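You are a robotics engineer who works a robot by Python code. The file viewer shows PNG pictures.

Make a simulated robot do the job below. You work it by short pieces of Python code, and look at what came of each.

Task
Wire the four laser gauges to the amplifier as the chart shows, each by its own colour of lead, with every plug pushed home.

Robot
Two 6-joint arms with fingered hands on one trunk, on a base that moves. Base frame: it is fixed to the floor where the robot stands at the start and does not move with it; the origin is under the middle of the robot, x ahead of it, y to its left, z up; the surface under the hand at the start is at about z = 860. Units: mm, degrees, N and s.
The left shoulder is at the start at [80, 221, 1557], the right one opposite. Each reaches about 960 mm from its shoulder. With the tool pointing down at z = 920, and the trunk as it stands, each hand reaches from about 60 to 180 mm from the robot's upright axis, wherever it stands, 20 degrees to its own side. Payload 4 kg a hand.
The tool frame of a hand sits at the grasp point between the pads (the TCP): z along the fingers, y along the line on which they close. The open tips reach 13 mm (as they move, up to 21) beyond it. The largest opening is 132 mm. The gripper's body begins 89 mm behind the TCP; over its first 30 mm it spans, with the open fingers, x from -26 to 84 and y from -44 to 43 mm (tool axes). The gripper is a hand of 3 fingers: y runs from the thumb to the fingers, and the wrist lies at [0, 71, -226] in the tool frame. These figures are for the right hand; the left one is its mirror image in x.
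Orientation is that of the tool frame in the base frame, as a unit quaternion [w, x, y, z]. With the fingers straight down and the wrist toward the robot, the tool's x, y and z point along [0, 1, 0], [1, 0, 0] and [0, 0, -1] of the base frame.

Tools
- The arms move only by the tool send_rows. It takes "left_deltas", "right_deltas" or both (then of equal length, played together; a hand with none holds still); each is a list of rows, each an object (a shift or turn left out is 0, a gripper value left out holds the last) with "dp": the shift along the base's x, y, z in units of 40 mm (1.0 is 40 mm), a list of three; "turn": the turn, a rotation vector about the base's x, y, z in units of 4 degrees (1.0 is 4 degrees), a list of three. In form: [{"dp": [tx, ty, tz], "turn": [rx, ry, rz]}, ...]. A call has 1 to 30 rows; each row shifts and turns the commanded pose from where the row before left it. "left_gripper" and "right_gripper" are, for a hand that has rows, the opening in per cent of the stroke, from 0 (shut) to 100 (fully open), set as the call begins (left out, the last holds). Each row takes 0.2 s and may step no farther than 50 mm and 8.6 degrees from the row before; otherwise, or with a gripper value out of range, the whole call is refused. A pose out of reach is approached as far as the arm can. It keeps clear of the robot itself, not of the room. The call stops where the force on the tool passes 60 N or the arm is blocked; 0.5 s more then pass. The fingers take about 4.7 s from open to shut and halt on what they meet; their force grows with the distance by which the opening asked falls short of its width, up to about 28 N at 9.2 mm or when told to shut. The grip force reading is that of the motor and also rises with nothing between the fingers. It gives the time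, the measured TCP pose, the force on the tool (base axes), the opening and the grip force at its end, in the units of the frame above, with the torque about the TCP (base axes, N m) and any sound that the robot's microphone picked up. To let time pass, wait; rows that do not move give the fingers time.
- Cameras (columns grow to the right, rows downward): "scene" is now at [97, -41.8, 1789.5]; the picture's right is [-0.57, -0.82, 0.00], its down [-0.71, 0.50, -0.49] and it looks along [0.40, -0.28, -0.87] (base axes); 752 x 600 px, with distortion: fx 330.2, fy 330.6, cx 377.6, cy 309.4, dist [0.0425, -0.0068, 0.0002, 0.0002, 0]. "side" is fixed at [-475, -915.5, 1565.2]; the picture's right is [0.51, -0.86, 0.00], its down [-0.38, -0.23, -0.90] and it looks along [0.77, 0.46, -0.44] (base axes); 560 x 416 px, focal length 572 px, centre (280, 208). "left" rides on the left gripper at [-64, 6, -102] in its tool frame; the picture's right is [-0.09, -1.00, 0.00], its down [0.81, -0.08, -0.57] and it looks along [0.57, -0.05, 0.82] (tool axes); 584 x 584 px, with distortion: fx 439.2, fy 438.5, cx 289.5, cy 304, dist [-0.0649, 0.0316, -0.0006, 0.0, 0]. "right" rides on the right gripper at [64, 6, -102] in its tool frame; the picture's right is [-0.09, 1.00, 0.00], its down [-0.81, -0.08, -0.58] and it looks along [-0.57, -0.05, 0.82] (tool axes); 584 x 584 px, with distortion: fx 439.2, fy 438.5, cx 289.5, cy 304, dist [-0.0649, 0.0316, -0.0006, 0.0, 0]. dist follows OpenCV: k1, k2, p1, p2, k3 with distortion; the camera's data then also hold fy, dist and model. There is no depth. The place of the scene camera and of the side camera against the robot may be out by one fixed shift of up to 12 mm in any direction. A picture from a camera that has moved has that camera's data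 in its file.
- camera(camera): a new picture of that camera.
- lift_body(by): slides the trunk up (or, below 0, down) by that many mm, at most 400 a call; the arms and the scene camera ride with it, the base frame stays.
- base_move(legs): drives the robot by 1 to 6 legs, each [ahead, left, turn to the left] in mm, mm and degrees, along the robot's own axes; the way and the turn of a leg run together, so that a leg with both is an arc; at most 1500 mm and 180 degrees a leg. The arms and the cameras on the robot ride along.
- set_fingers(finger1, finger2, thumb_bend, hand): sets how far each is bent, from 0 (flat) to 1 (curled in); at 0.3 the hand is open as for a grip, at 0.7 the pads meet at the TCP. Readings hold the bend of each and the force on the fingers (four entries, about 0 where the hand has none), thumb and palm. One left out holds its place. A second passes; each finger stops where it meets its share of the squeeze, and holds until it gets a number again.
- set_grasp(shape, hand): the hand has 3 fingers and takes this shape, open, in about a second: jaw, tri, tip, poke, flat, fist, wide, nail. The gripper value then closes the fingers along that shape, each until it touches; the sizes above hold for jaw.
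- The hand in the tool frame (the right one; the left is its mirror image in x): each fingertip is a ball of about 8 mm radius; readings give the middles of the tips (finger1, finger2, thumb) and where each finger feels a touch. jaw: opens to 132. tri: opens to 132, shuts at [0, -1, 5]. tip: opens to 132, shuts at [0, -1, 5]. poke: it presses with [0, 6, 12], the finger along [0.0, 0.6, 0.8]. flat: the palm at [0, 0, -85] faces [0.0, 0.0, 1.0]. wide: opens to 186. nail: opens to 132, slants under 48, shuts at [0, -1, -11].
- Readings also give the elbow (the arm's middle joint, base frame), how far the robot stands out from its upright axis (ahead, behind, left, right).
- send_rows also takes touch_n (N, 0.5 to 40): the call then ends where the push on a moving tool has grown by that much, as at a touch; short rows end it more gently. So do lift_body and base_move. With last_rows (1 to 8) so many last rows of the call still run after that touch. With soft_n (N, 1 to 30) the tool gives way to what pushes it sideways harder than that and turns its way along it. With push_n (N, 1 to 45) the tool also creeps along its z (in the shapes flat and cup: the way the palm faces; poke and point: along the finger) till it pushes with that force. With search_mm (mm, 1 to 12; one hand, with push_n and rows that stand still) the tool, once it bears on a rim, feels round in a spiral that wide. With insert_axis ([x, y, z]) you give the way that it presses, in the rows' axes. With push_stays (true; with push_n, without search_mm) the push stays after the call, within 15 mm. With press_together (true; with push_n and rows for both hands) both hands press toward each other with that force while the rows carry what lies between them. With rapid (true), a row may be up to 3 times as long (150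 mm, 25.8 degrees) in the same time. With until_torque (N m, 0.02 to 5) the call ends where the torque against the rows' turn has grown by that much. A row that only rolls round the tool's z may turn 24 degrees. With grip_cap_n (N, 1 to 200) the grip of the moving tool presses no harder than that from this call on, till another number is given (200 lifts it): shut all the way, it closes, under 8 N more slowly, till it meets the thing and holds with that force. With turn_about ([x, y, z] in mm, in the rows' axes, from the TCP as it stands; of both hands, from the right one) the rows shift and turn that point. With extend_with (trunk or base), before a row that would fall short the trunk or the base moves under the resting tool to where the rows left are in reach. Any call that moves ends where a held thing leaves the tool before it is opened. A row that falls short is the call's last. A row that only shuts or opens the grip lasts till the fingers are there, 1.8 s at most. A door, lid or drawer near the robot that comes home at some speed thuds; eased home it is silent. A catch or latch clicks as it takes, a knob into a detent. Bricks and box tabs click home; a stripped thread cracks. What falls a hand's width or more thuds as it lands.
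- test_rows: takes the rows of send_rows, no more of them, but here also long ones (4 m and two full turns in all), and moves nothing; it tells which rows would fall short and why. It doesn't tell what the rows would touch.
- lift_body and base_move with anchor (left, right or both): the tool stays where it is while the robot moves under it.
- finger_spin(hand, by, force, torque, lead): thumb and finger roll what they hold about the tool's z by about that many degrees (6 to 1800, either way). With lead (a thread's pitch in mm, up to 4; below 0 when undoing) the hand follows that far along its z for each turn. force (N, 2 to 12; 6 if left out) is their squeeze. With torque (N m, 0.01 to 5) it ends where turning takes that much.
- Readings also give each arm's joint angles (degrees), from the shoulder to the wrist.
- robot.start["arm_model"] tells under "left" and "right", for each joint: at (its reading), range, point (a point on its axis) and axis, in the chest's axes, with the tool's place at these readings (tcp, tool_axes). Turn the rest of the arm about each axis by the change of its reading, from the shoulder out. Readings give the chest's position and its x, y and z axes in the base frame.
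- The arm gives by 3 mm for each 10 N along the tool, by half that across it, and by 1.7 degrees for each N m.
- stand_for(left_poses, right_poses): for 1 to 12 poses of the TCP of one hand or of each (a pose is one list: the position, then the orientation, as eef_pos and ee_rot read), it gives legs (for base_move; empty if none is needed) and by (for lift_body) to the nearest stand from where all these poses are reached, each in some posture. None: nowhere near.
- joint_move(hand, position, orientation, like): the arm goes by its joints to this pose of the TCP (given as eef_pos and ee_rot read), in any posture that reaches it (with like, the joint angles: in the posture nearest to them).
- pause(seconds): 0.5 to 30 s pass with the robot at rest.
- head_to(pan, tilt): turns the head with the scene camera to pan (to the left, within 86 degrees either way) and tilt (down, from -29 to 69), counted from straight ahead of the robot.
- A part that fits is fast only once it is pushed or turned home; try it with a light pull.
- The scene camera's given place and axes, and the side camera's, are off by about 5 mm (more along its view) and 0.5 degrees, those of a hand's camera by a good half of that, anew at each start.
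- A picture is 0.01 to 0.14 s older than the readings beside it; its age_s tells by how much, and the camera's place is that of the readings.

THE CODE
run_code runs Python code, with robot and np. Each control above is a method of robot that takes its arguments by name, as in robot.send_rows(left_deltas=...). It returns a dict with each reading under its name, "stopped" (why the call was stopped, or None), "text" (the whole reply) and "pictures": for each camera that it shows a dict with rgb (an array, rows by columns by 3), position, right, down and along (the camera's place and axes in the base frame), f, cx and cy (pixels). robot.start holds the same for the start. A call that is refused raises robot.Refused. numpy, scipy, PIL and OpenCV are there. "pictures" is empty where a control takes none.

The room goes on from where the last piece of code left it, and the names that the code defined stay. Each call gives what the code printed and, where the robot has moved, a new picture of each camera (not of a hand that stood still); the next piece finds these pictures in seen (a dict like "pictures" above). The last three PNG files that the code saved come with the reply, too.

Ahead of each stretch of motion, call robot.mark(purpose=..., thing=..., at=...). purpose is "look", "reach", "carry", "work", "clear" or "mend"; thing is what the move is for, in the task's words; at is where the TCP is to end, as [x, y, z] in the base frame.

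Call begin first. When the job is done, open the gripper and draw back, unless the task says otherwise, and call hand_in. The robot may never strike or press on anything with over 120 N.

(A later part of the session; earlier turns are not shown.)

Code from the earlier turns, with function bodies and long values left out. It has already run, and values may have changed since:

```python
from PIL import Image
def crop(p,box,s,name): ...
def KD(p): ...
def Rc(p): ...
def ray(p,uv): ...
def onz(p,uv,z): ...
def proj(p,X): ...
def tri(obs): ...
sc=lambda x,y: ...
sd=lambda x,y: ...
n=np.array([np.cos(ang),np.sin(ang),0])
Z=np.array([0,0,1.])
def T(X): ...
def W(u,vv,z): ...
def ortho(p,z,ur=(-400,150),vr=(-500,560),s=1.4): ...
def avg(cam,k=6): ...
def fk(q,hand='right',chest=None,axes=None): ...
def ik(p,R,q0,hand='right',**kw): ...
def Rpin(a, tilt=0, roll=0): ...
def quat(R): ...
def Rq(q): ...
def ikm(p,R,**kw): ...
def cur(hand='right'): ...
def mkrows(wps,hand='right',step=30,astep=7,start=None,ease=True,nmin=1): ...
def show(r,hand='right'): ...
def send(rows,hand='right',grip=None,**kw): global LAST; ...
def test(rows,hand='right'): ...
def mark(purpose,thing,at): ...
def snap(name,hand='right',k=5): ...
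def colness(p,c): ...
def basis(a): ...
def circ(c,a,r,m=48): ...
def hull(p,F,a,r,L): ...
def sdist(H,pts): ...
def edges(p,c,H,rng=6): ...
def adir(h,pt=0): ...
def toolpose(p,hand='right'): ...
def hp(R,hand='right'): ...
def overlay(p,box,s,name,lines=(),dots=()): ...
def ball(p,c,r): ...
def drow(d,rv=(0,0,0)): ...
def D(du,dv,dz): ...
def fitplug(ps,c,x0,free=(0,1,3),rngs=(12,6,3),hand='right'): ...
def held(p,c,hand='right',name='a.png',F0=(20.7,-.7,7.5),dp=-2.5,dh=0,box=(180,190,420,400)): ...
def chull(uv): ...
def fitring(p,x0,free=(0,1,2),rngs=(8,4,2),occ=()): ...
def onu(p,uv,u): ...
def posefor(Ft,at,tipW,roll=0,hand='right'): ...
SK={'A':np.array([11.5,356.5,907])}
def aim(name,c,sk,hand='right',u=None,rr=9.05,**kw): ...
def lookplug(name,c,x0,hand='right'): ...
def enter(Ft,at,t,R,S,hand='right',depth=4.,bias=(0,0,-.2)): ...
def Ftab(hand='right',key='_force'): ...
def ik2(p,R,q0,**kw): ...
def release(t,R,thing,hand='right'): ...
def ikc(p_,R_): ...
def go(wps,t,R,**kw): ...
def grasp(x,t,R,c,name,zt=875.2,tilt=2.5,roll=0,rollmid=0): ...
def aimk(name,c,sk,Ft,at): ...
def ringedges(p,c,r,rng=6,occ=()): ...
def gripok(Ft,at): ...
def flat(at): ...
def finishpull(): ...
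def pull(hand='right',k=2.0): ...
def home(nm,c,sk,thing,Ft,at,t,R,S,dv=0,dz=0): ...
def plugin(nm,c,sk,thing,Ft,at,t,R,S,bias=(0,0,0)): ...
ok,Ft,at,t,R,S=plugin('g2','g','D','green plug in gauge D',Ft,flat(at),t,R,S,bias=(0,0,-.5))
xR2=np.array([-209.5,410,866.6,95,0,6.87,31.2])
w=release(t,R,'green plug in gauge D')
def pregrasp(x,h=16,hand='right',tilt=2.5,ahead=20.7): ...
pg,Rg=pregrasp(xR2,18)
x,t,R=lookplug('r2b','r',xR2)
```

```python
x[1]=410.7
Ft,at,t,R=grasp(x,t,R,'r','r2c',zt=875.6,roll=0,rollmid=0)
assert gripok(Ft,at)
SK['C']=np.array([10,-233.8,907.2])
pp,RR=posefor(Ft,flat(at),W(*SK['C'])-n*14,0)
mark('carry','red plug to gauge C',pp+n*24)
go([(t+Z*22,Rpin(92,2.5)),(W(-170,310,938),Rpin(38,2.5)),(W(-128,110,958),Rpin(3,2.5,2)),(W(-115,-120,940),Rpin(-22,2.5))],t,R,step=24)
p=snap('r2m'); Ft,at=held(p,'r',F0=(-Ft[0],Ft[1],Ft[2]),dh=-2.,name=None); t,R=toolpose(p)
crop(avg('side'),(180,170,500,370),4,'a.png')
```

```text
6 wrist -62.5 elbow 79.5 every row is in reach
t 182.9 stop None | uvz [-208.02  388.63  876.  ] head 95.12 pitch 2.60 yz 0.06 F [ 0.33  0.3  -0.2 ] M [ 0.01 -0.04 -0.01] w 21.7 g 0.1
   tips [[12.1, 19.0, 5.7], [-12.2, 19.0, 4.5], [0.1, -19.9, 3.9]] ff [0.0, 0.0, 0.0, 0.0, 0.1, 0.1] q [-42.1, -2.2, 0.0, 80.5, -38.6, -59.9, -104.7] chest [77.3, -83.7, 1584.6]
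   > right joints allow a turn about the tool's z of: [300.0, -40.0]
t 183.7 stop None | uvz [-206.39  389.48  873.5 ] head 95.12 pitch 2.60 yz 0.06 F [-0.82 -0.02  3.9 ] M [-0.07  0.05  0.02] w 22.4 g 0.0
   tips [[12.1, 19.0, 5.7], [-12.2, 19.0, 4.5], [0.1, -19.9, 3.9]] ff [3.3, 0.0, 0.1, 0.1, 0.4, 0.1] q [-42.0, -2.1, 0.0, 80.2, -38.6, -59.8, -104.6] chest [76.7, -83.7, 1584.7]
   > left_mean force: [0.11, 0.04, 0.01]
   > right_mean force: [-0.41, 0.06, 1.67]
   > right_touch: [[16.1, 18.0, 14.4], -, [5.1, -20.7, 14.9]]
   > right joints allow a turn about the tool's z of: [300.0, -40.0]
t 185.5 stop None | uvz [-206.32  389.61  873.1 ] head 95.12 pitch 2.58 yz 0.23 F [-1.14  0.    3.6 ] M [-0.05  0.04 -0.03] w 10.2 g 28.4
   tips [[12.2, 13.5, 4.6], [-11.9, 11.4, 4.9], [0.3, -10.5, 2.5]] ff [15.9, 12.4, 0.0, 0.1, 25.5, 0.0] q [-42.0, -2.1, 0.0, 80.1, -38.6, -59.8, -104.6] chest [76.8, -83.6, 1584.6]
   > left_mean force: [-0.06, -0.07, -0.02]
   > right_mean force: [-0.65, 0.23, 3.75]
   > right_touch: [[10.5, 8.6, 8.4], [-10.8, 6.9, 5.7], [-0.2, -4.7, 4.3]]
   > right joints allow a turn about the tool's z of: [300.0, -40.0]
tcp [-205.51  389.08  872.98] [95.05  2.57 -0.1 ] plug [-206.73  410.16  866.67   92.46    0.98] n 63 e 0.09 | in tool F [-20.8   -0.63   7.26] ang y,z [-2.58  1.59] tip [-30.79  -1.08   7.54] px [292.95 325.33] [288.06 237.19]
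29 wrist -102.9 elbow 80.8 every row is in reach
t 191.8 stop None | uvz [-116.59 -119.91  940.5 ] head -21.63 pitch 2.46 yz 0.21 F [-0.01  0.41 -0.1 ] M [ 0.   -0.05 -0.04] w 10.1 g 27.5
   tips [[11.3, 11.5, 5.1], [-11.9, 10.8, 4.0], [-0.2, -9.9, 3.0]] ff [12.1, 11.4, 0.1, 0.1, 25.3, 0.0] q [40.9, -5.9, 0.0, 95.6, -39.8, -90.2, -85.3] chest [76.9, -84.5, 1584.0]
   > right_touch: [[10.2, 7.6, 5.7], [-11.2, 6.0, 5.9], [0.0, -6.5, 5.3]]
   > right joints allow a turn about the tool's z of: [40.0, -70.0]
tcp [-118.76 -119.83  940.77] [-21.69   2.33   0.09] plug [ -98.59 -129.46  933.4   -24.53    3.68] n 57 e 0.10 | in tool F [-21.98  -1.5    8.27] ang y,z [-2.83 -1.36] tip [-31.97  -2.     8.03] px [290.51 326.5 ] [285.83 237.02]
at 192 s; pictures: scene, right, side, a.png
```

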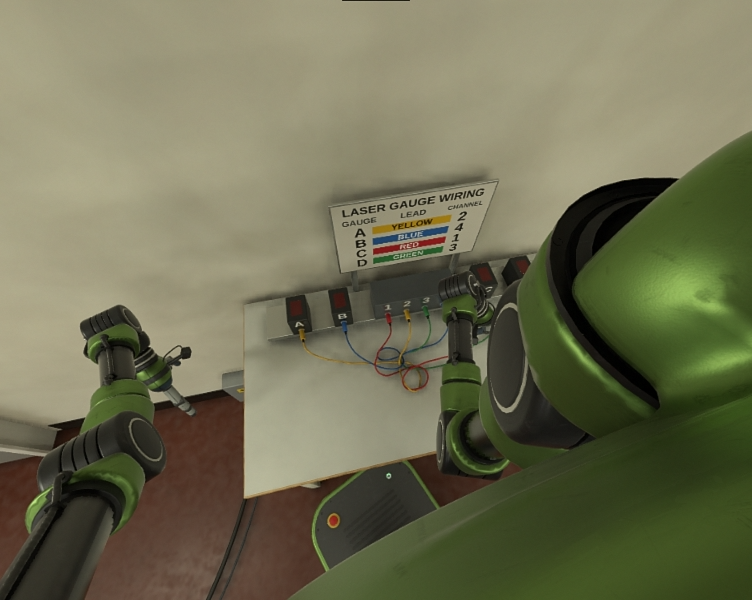

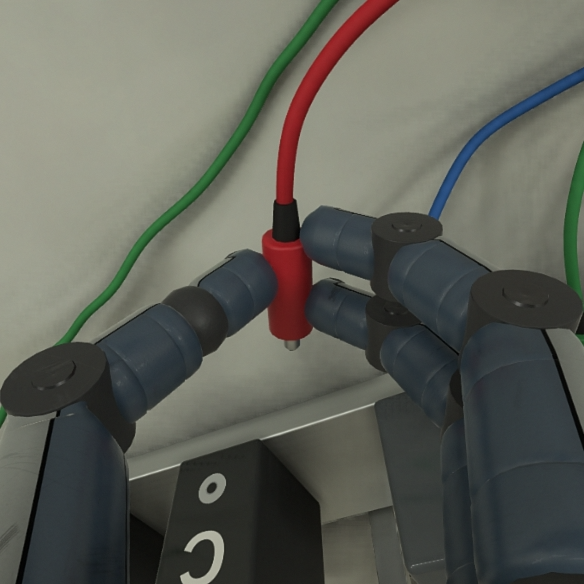

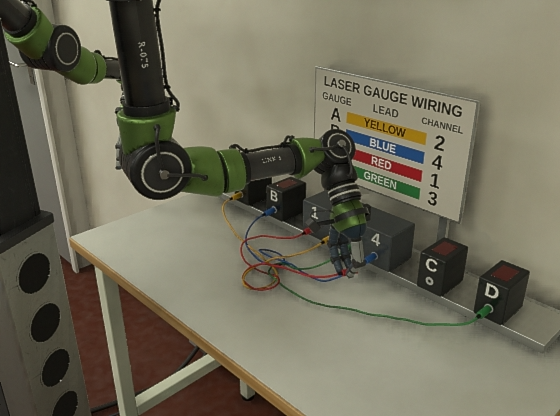

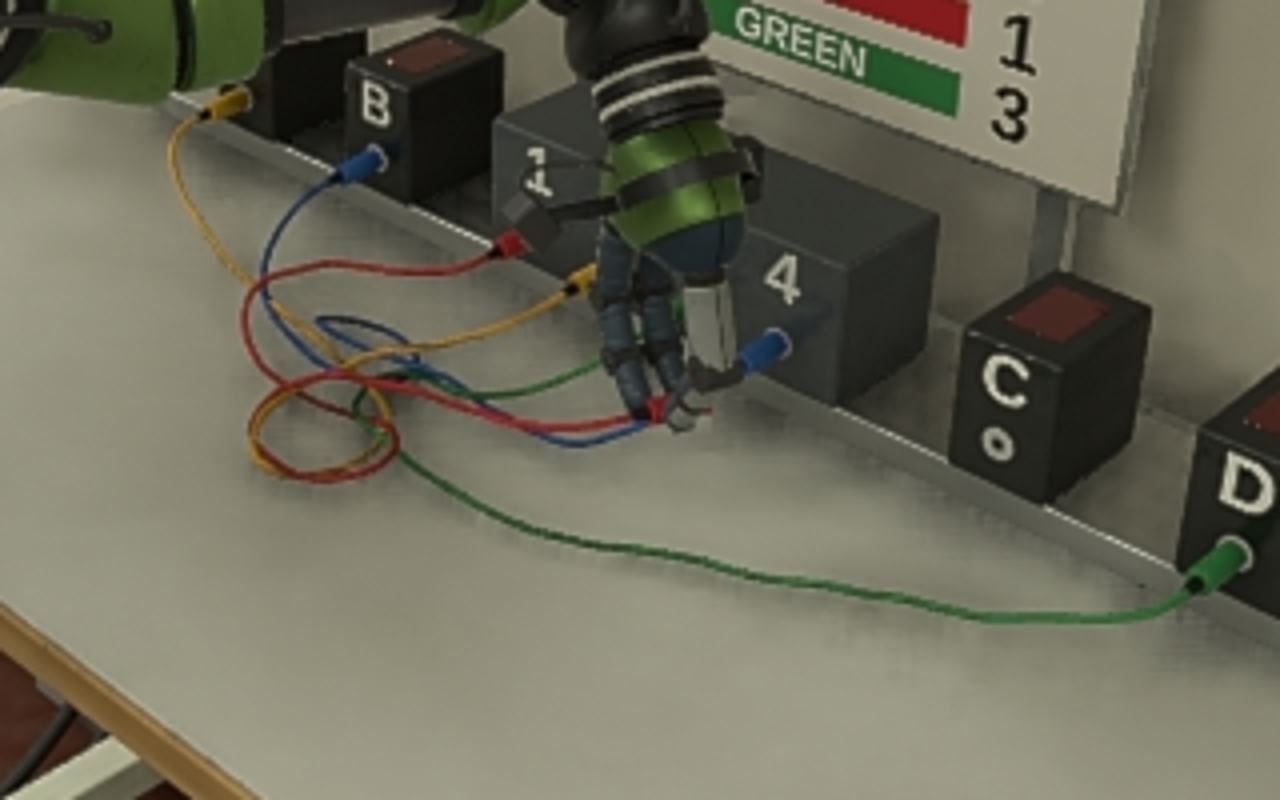

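```python
Ft=np.array([-21.3,-1.5,7.4])
pp,RR=posefor(Ft,flat(at),W(*SK['C'])-n*14,0)
go([(pp+D(-20,10,4),Rpin(-4,2)),(pp,RR)],t,R,step=14)
Ft,at,t,R,S=aimk('r2d','r',SK['C'],Ft,at); print(T(t)-T(S))
crop(avg('side'),(180,170,500,370),4,'b.png')
```

```text
13 wrist -89.5 elbow 71.9 every row is in reach
t 195.9 stop None | uvz [ -34.86 -233.96  913.7 ] head 2.58 pitch 1.61 yz 0.06 F [-0.44  1.23  0.2 ] M [ 0.02 -0.03 -0.05] w 8.8 g 27.8
   tips [[12.0, 10.8, 3.5], [-11.9, 10.0, 5.1], [0.1, -13.1, 4.0]] ff [12.1, 10.2, 0.0, 0.0, 24.8, 0.0] q [52.8, 10.0, 0.0, 72.6, -36.5, -62.6, -110.3] chest [77.3, -85.0, 1584.0]
   > right_touch: [[9.6, 5.9, 6.4], [-10.4, 5.7, 5.8], [0.0, -7.4, 4.7]]
   > right joints allow a turn about the tool's z of: [300.0, -40.0]
tcp [ -34.59 -234.39  913.26] [ 2.65  1.79 -0.09] plug [ -13.06 -235.87  905.86   -0.34    0.76] n 62 e 0.13 | in tool F [-21.2   -2.46   8.07] ang y,z [-2.99  1.03] tip [-31.18  -2.98   8.25] px [287.29 325.16] [282.38 237.17]
ring [   9.79 -233.89  908.11] 90 0.12 | socket - tip [12.85  2.04  2.12]
[-44.38  -0.5    5.14]
at 196 s; pictures: scene, right, side, a.png, b.png
```

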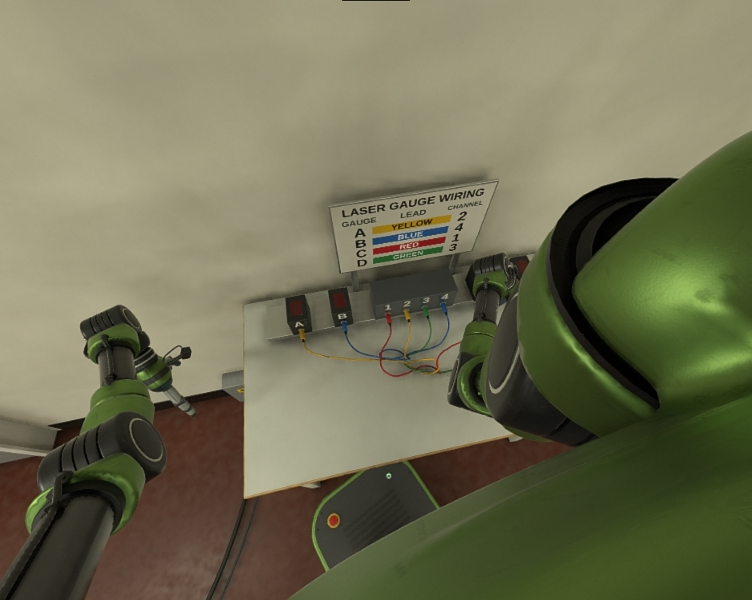

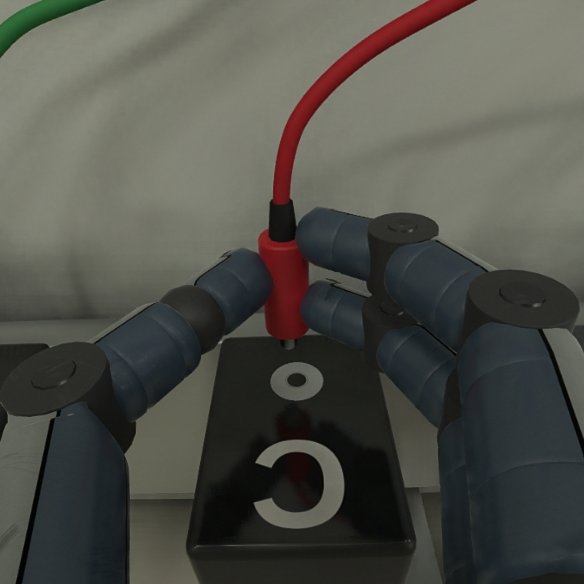

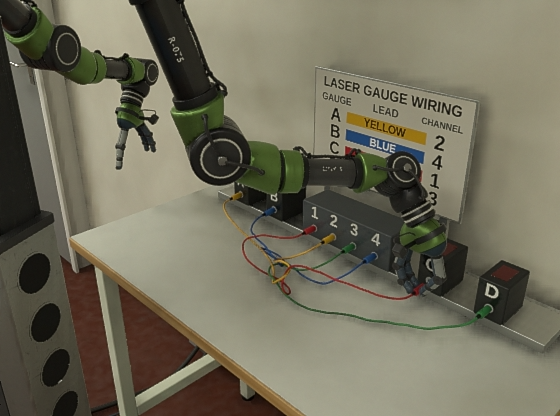

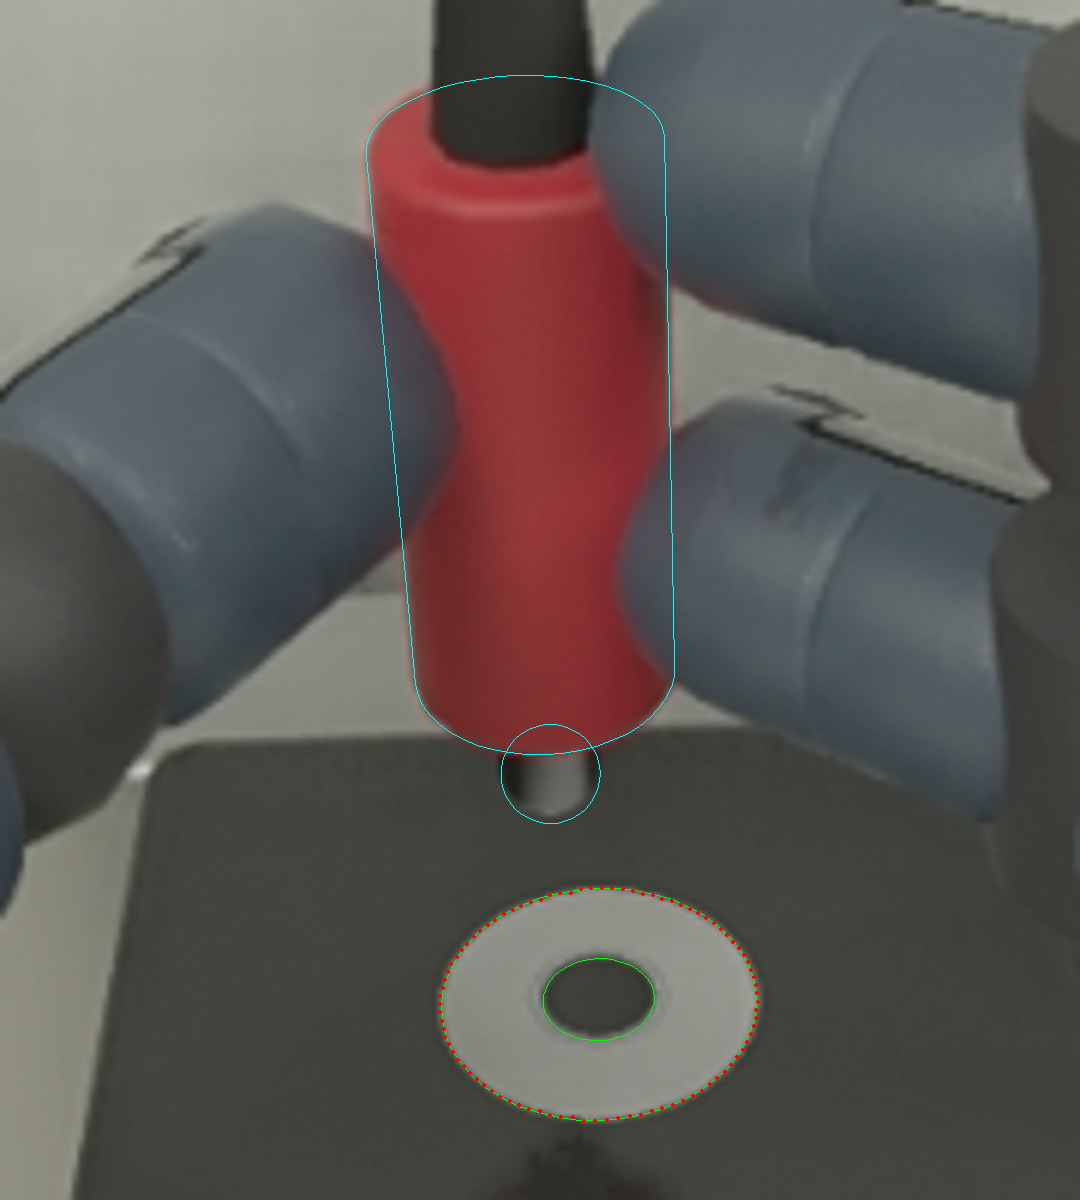

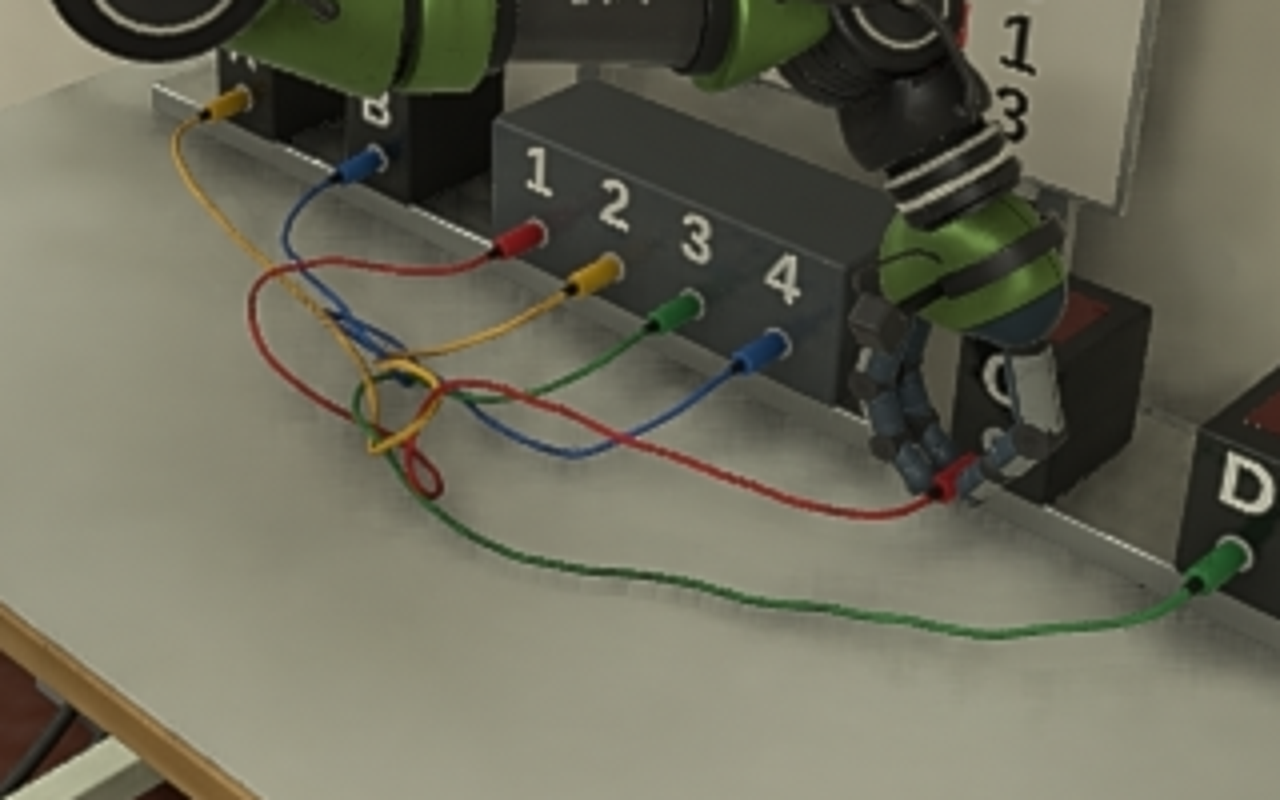

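```python
ok,Ft,at,t,R,S=plugin('r2','r','C','red plug in gauge C',Ft,flat(at),t,R,S,bias=(.8,0,-1.1)); print(ok)
```

```text
t 198.2 stop None | uvz [ -17.97 -232.82  913.6 ] head 3.15 pitch 1.62 yz -0.06 F [-4.12  1.06  1.1 ] M [ 0.01 -0.02 -0.02] w 8.9 g 27.8
   tips [[12.0, 10.8, 3.5], [-11.9, 10.0, 5.1], [0.1, -13.1, 4.0]] ff [12.6, 11.4, 0.0, 0.0, 25.4, 0.1] q [51.5, 12.4, 0.0, 69.5, -37.0, -62.6, -109.2] chest [76.6, -84.6, 1584.1]
   > right_touch: [[10.4, 6.2, 5.8], [-11.1, 4.6, 5.9], [-0.1, -7.1, 5.2]]
   > right joints allow a turn about the tool's z of: [300.0, -40.0]
tcp [ -19.05 -232.13  913.51] [ 3.14  1.5  -0.05] plug [   2.14 -233.38  906.65    0.08    1.32] n 61 e 0.14 | in tool F [-20.9   -2.4    7.41] ang y,z [-3.06  0.18] tip [-30.88  -2.93   7.44] px [287.38 325.69] [282.62 236.47]
ring [   8.69 -233.29  907.72] 63 0.08 | socket - tip [-3.44  0.08  0.84]
[-27.74   1.15   5.79]
t 201.0 stop None | uvz [ -11.41 -232.19  914.5 ] head 2.81 pitch 1.15 yz 0.01 F [-9.67 -0.23  1.6 ] M [ 0.    0.03 -0.06] w 9.4 g 27.5
   tips [[12.0, 10.8, 3.5], [-11.9, 10.0, 5.1], [-0.8, -12.0, 2.7]] ff [13.9, 11.6, 0.1, 0.0, 26.8, 0.1] q [51.0, 13.7, 0.0, 67.7, -37.4, -63.0, -108.5] chest [75.1, -84.6, 1585.1]
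   > right_touch: [[10.7, 7.2, 6.5], [-11.2, 4.8, 6.3], [0.3, -6.6, 4.9]]
   > right joints allow a turn about the tool's z of: [120.0, -40.0]
tcp [ -12.96 -231.88  913.13] [3.02 1.18 0.06] plug [   7.67 -233.16  906.3    -0.52    0.79] n 59 e 0.13 | in tool F [-20.39  -2.38   7.24] ang y,z [-3.54  0.38] tip [-30.37  -3.     7.31] px [287.29 324.74] [283.45 235.22]
ring [   9.44 -233.13  907.38] 43 0.07 | socket - tip [-8.23  0.12  0.93]
False
at 201 s; pictures: scene, right, side, a.png
```

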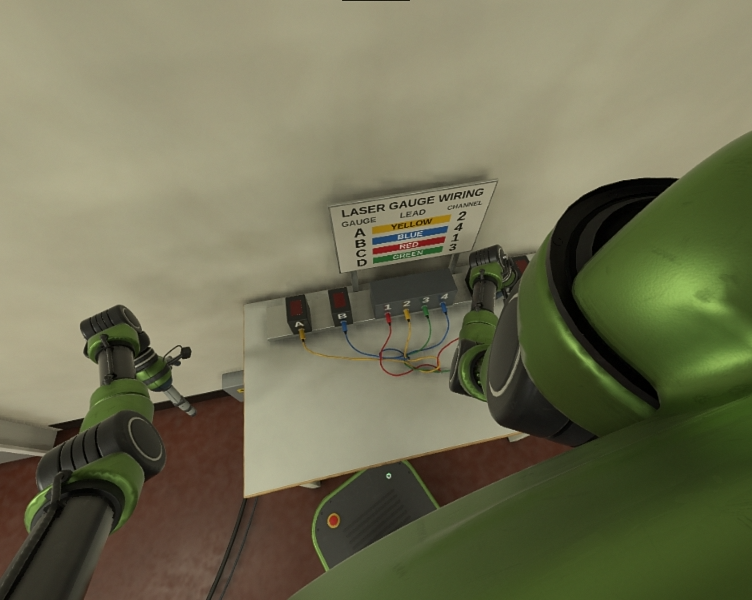

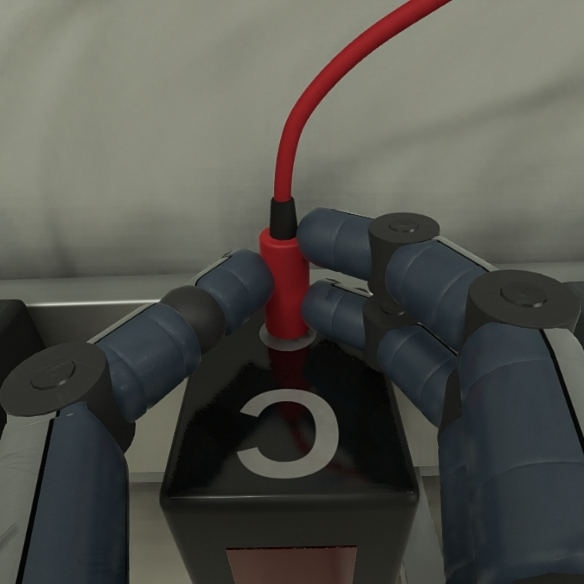

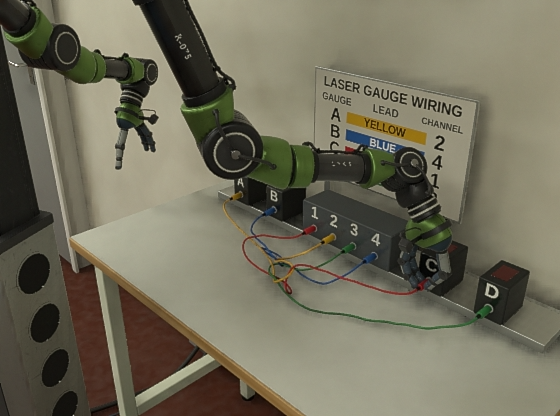

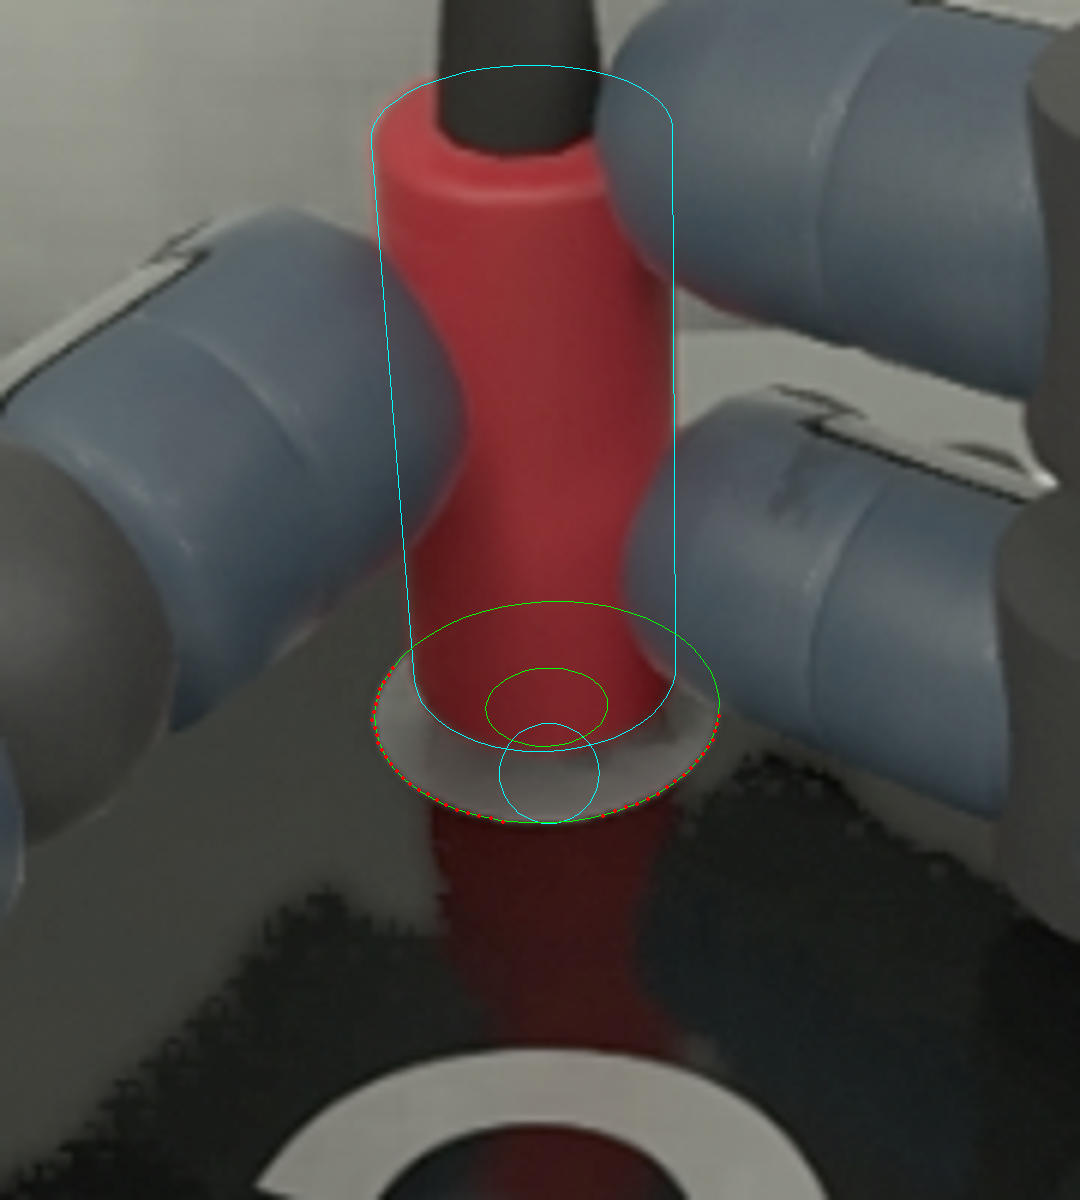

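```python
r=send([drow(D(.8,0,.03))]*5,touch_n=8)
Ft,at,t,R,S=aimk('r2_home','r',SK['C'],Ft,at)
if 'snap' in r['text']:
    mark('work','light pull: red plug in gauge C',t-n); pull(); print('pull',finishpull())
    Ft,at,t,R,S=aimk('r2_pull','r',SK['C'],Ft,at)
```

```text
t 202.2 stop None | uvz [  -8.97 -232.77  915.9 ] head 2.81 pitch 1.03 yz 0.11 F [-12.12  -0.37   2.4 ] M [ 0.02  0.09 -0.03] w 9.6 g 28.3
   tips [[12.0, 10.8, 3.5], [-11.9, 10.0, 5.1], [-0.8, -12.0, 2.7]] ff [13.9, 12.4, 0.1, 0.0, 27.0, 0.0] q [50.8, 14.3, 0.0, 66.9, -37.6, -63.0, -108.2] chest [75.0, -84.4, 1585.2]
   > right_touch: [[11.2, 7.4, 5.8], [-9.9, 5.7, 5.6], [-0.6, -6.4, 5.2]]
   > right joints allow a turn about the tool's z of: [100.0, -40.0]
   > heard: snap
tcp [  -9.62 -231.8   915.43] [2.95 1.09 0.08] plug [  10.98 -233.02  908.43   -0.34    0.72] n 58 e 0.08 | in tool F [-20.37  -2.28   7.39] ang y,z [-3.29  0.37] tip [-30.35  -2.86   7.46] px [287.59 324.39] [283.3  234.89]
ring [   9.37 -232.87  910.11] 35 0.08 | socket - tip [-11.61   0.21   1.56]
t 203.5 stop None | uvz [  -9.86 -231.77  914.5 ] head 3.04 pitch 1.61 yz 0.05 F [-1.09 -1.33  0.1 ] M [-0.01 -0.01 -0.03] w 9.5 g 27.8
   tips [[12.0, 10.8, 3.5], [-11.9, 10.0, 5.1], [-0.8, -12.0, 2.7]] ff [12.7, 11.4, 0.0, 0.0, 25.9, 0.0] q [51.1, 13.4, 0.0, 68.3, -37.2, -62.6, -108.7] chest [76.5, -85.3, 1585.9]
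   > left_mean force: [0.0, -0.04, 0.24]
   > right_mean force: [-1.96, -0.57, 0.3]
   > right_touch: [[9.6, 7.5, 6.7], [-10.4, 4.7, 6.1], [-0.1, -6.9, 5.1]]
   > right joints allow a turn about the tool's z of: [300.0, -40.0]
t 204.4 stop None | uvz [ -10.18 -231.75  914.5 ] head 3.04 pitch 1.82 yz 0.19 F [ 2.86 -0.99  0.2 ] M [ 0.02 -0.   -0.02] w 9.5 g 27.9
   tips [[12.0, 10.8, 3.5], [-11.9, 10.0, 5.1], [-0.8, -12.0, 2.7]] ff [12.3, 11.3, 0.1, 0.1, 25.5, 0.1] q [51.2, 13.2, 0.0, 68.7, -37.1, -62.5, -108.7] chest [78.5, -86.2, 1585.6]
   > left_mean force: [-0.14, -0.1, -0.57]
   > right_mean force: [2.39, -0.57, 0.07]
   > right_touch: [[10.3, 7.6, 6.3], [-10.7, 5.0, 6.1], [0.1, -7.3, 4.9]]
   > right joints allow a turn about the tool's z of: [300.0, -40.0]
pull 2.656253199809111
tcp [  -9.89 -232.59  913.49] [ 3.16  1.74 -0.02] plug [  11.76 -233.82  906.27   -0.38    0.65] n 59 e 0.09 | in tool F [-21.32  -2.42   7.87] ang y,z [-3.54  1.08] tip [-31.3   -3.04   8.06] px [287.44 325.85] [283.65 237.89]
ring [  10.   -233.7   908.05] 37 0.08 | socket - tip [-11.76   0.19   1.67]
at 204 s; pictures: scene, side, a.png
```

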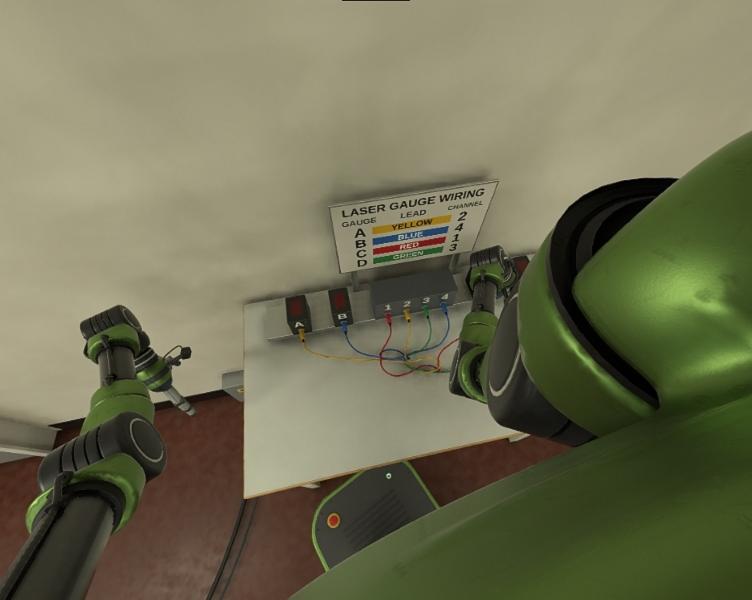

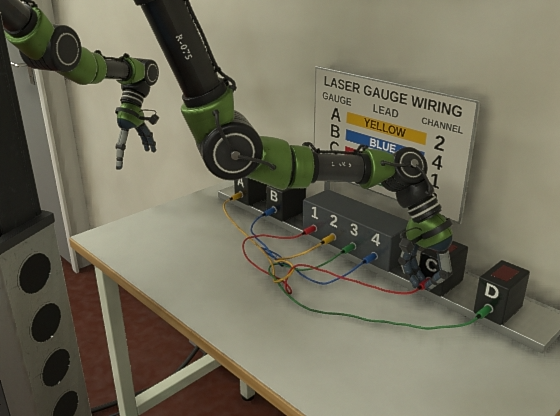

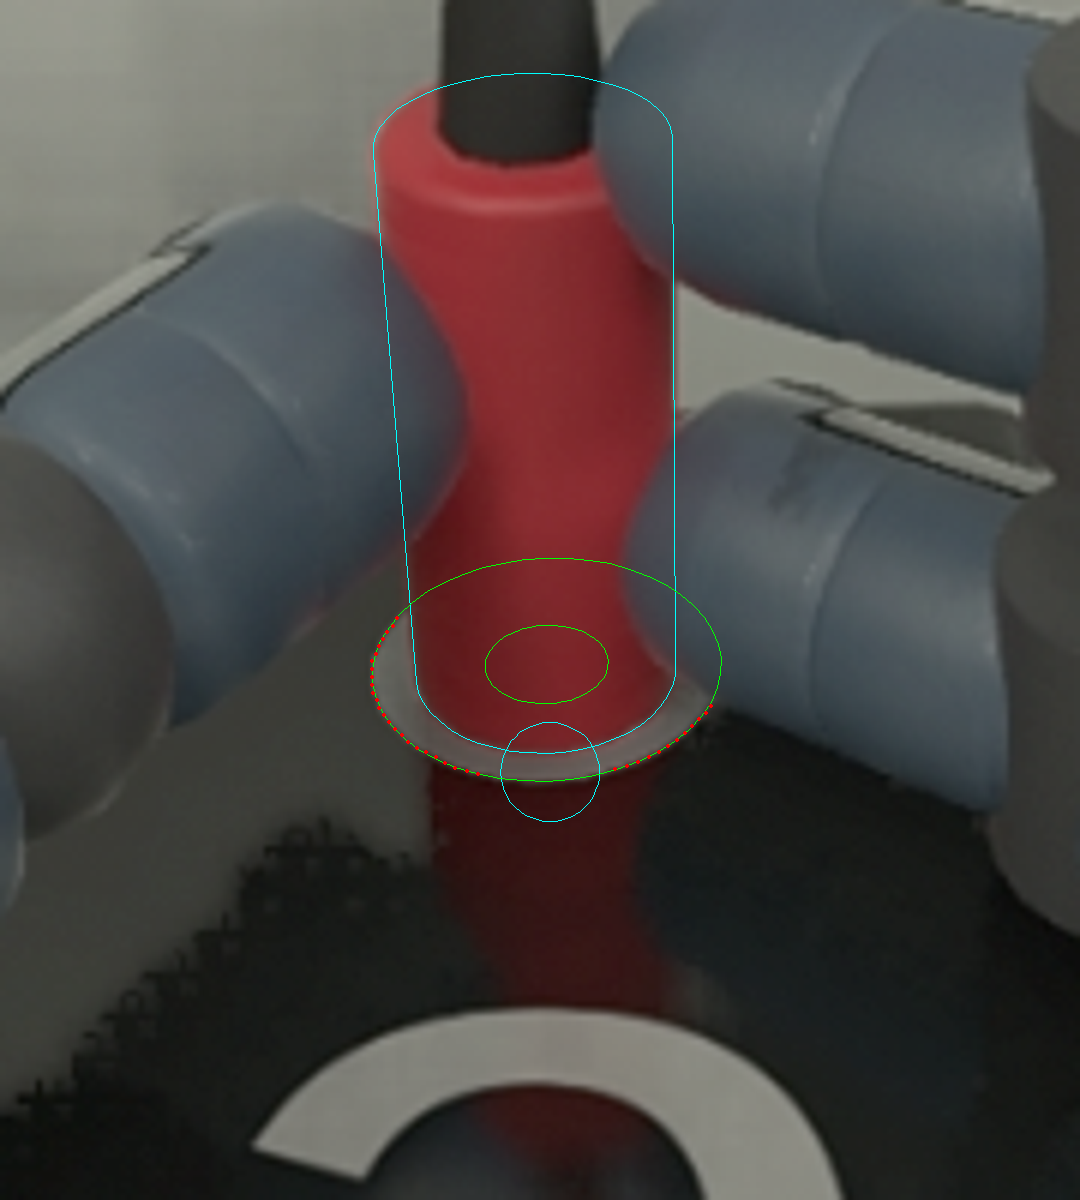

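```python
w0=[(t-R[:,2]*16-n*3,R),(t-R[:,2]*32-n*14,R)]
end=(W(-130,-215,1060),Rpin(3,5))
test(mkrows(w0+[end],start=(t,R),step=18))
w=release(t,R,'red plug in gauge C')
mark('clear','draw the hand back from the wired gauges',end[0])
go(w+[end],t,R,step=18,grip=70)
p=snap('end')
sd_=avg('side',12); sc_=avg('scene',12)
crop(sd_,(200,160,540,350),4,'a.png')
Image.fromarray(ortho(sc_,907,(-250,60),(-420,420),1.7)).save('b.png')
Image.fromarray(np.vstack([ortho(sd_,914,(-70,30),(-10,410),3.4),ortho(sd_,914,(-70,30),(-410,10),3.4)])).save('c.png')
```

```text
every row is in reach
right fingertips at the last pose, as now bent (base frame): [[388.0, -614.0, 1056.0], [412.0, -620.0, 1058.0], [395.0, -639.0, 1058.0]]
t 206.2 stop None | uvz [ -12.21 -230.75  915.6 ] head 3.15 pitch 1.72 yz 0.06 F [-0.73  0.01 -0.4 ] M [-0.    0.01 -0.01] w 27.2 g 0.1
   tips [[11.9, 21.0, 5.4], [-12.1, 20.9, 5.1], [-0.1, -21.8, 4.4]] ff [0.0, 0.1, 0.0, 0.0, 0.0, 0.0] q [51.2, 13.1, 0.0, 68.7, -37.1, -62.6, -108.8] chest [77.6, -84.5, 1584.2]
   > right joints allow a turn about the tool's z of: [300.0, -40.0]
13 wrist -79.8 elbow 68.6 every row is in reach
t 209.3 stop None | uvz [-130.7  -213.11 1064.4 ] head 2.92 pitch 4.96 yz -0.05 F [-0.15  0.17  0.6 ] M [ 0.02 -0.03 -0.01] w 91.7 g 0.0
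   tips [[12.6, 54.0, 4.7], [-11.2, 54.2, 4.8], [0.2, -55.3, 3.6]] ff [0.0, 0.0, 0.0, 0.0, 0.1, 0.0] q [59.2, -5.9, 0.0, 115.7, -27.6, -80.0, -129.7] chest [77.6, -84.9, 1584.0]
   > right joints allow a turn about the tool's z of: [50.0, -30.0]
at 209 s; pictures: scene, right, side, a.png, b.png, c.png
```

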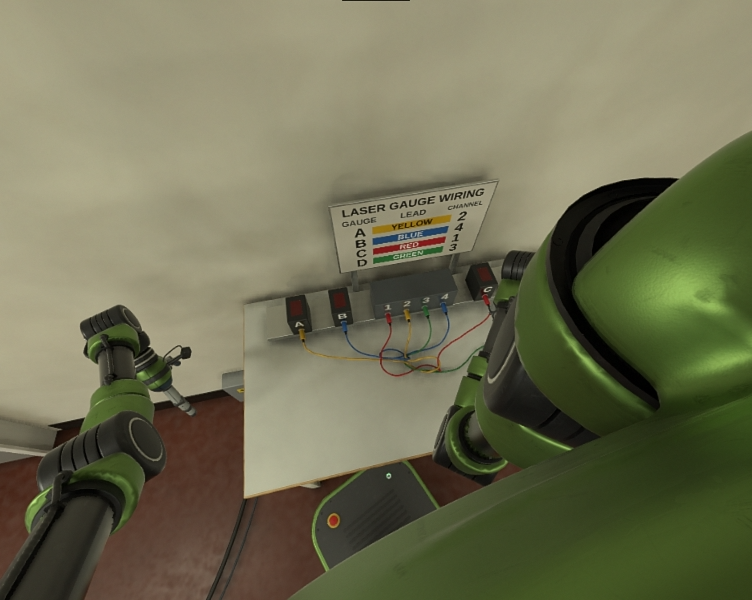

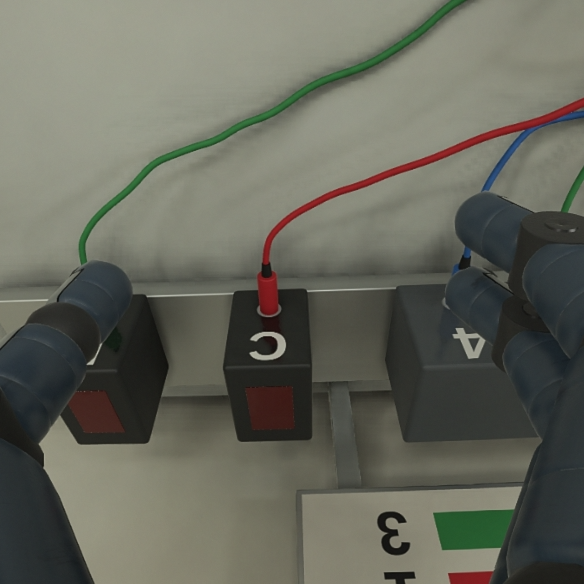

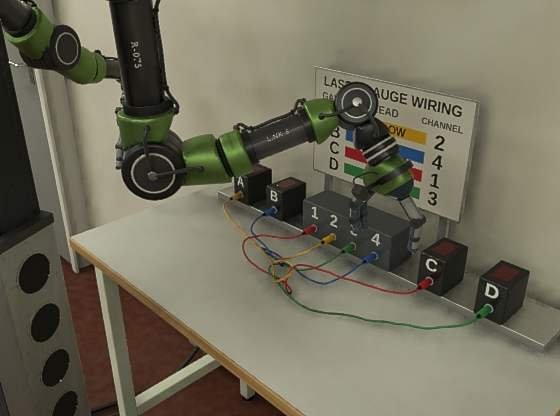

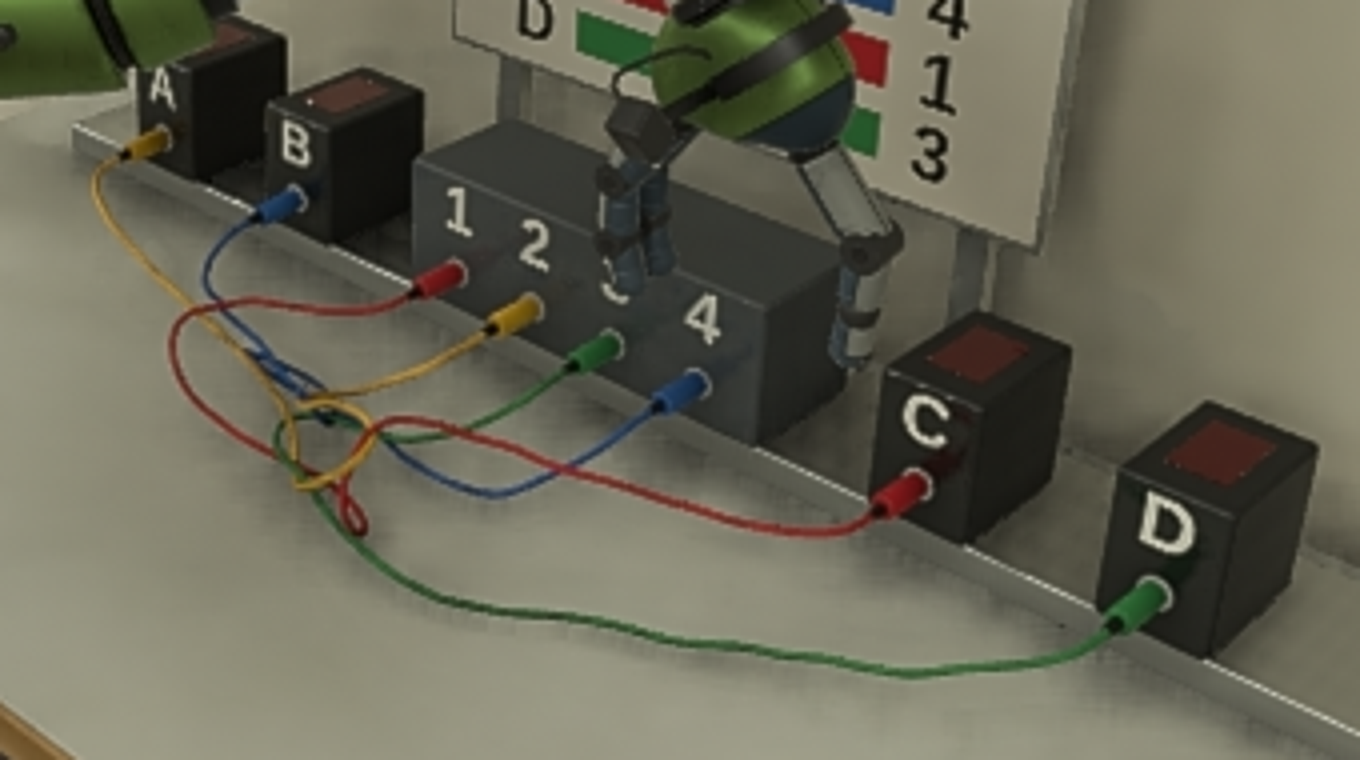

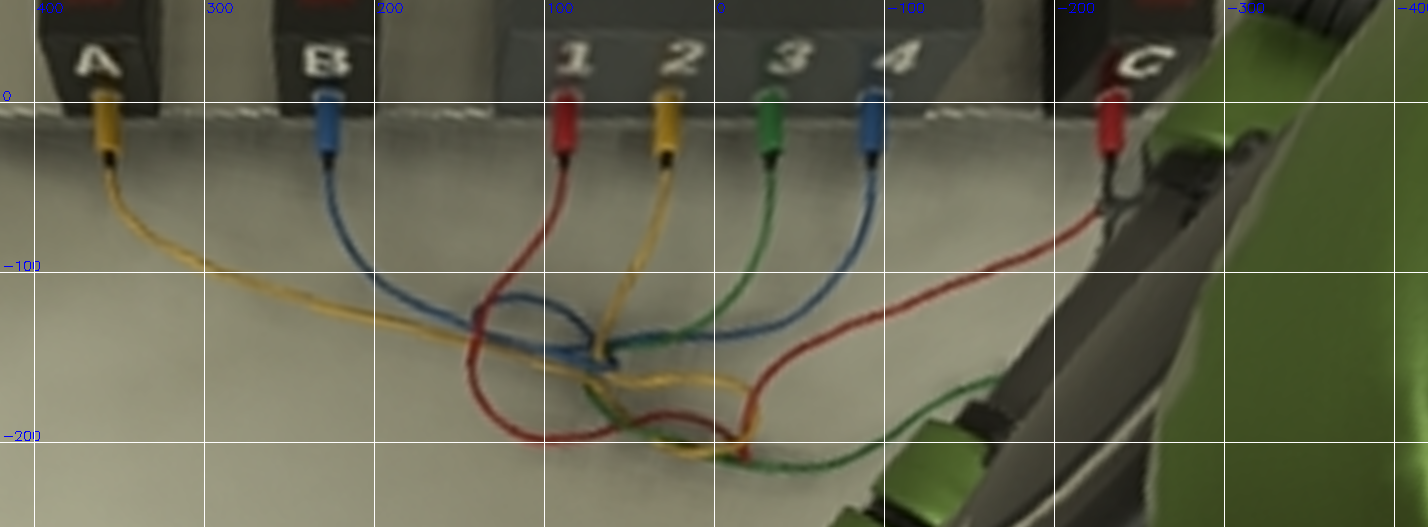

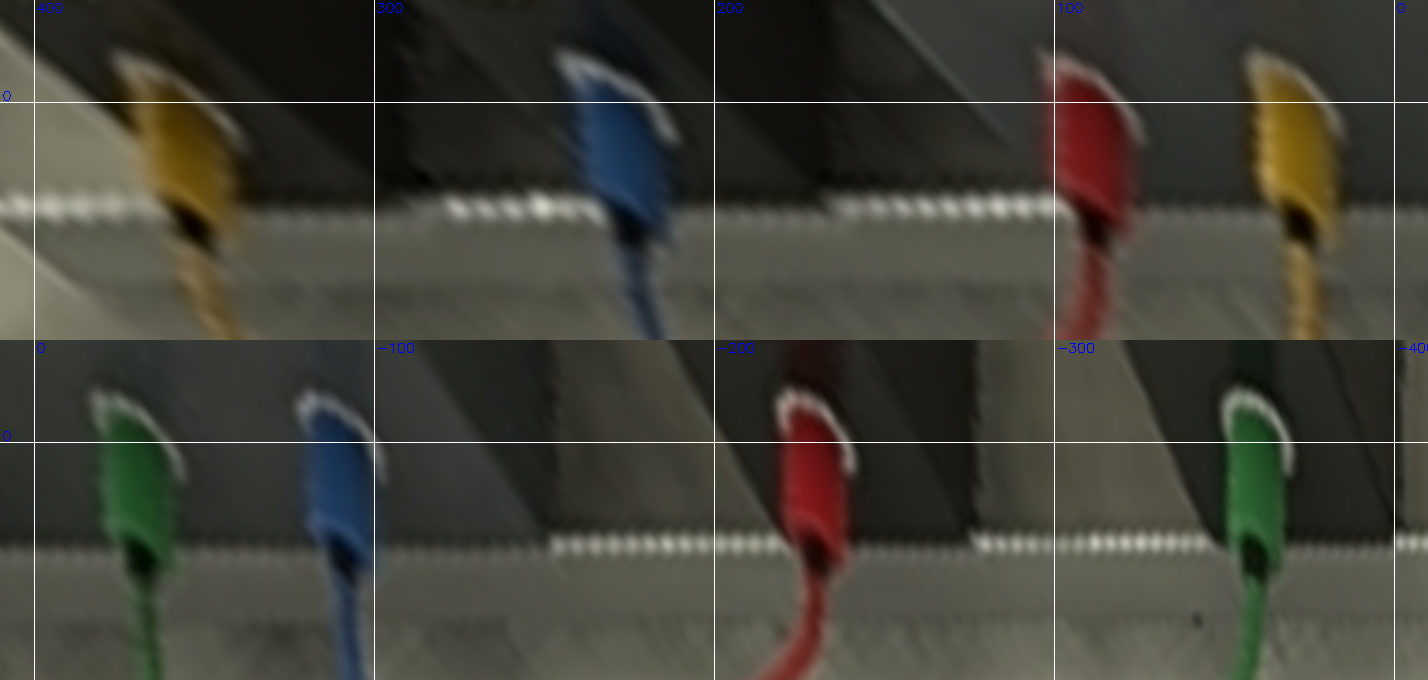

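Request:
hand_in()

```text
Handed in.
```

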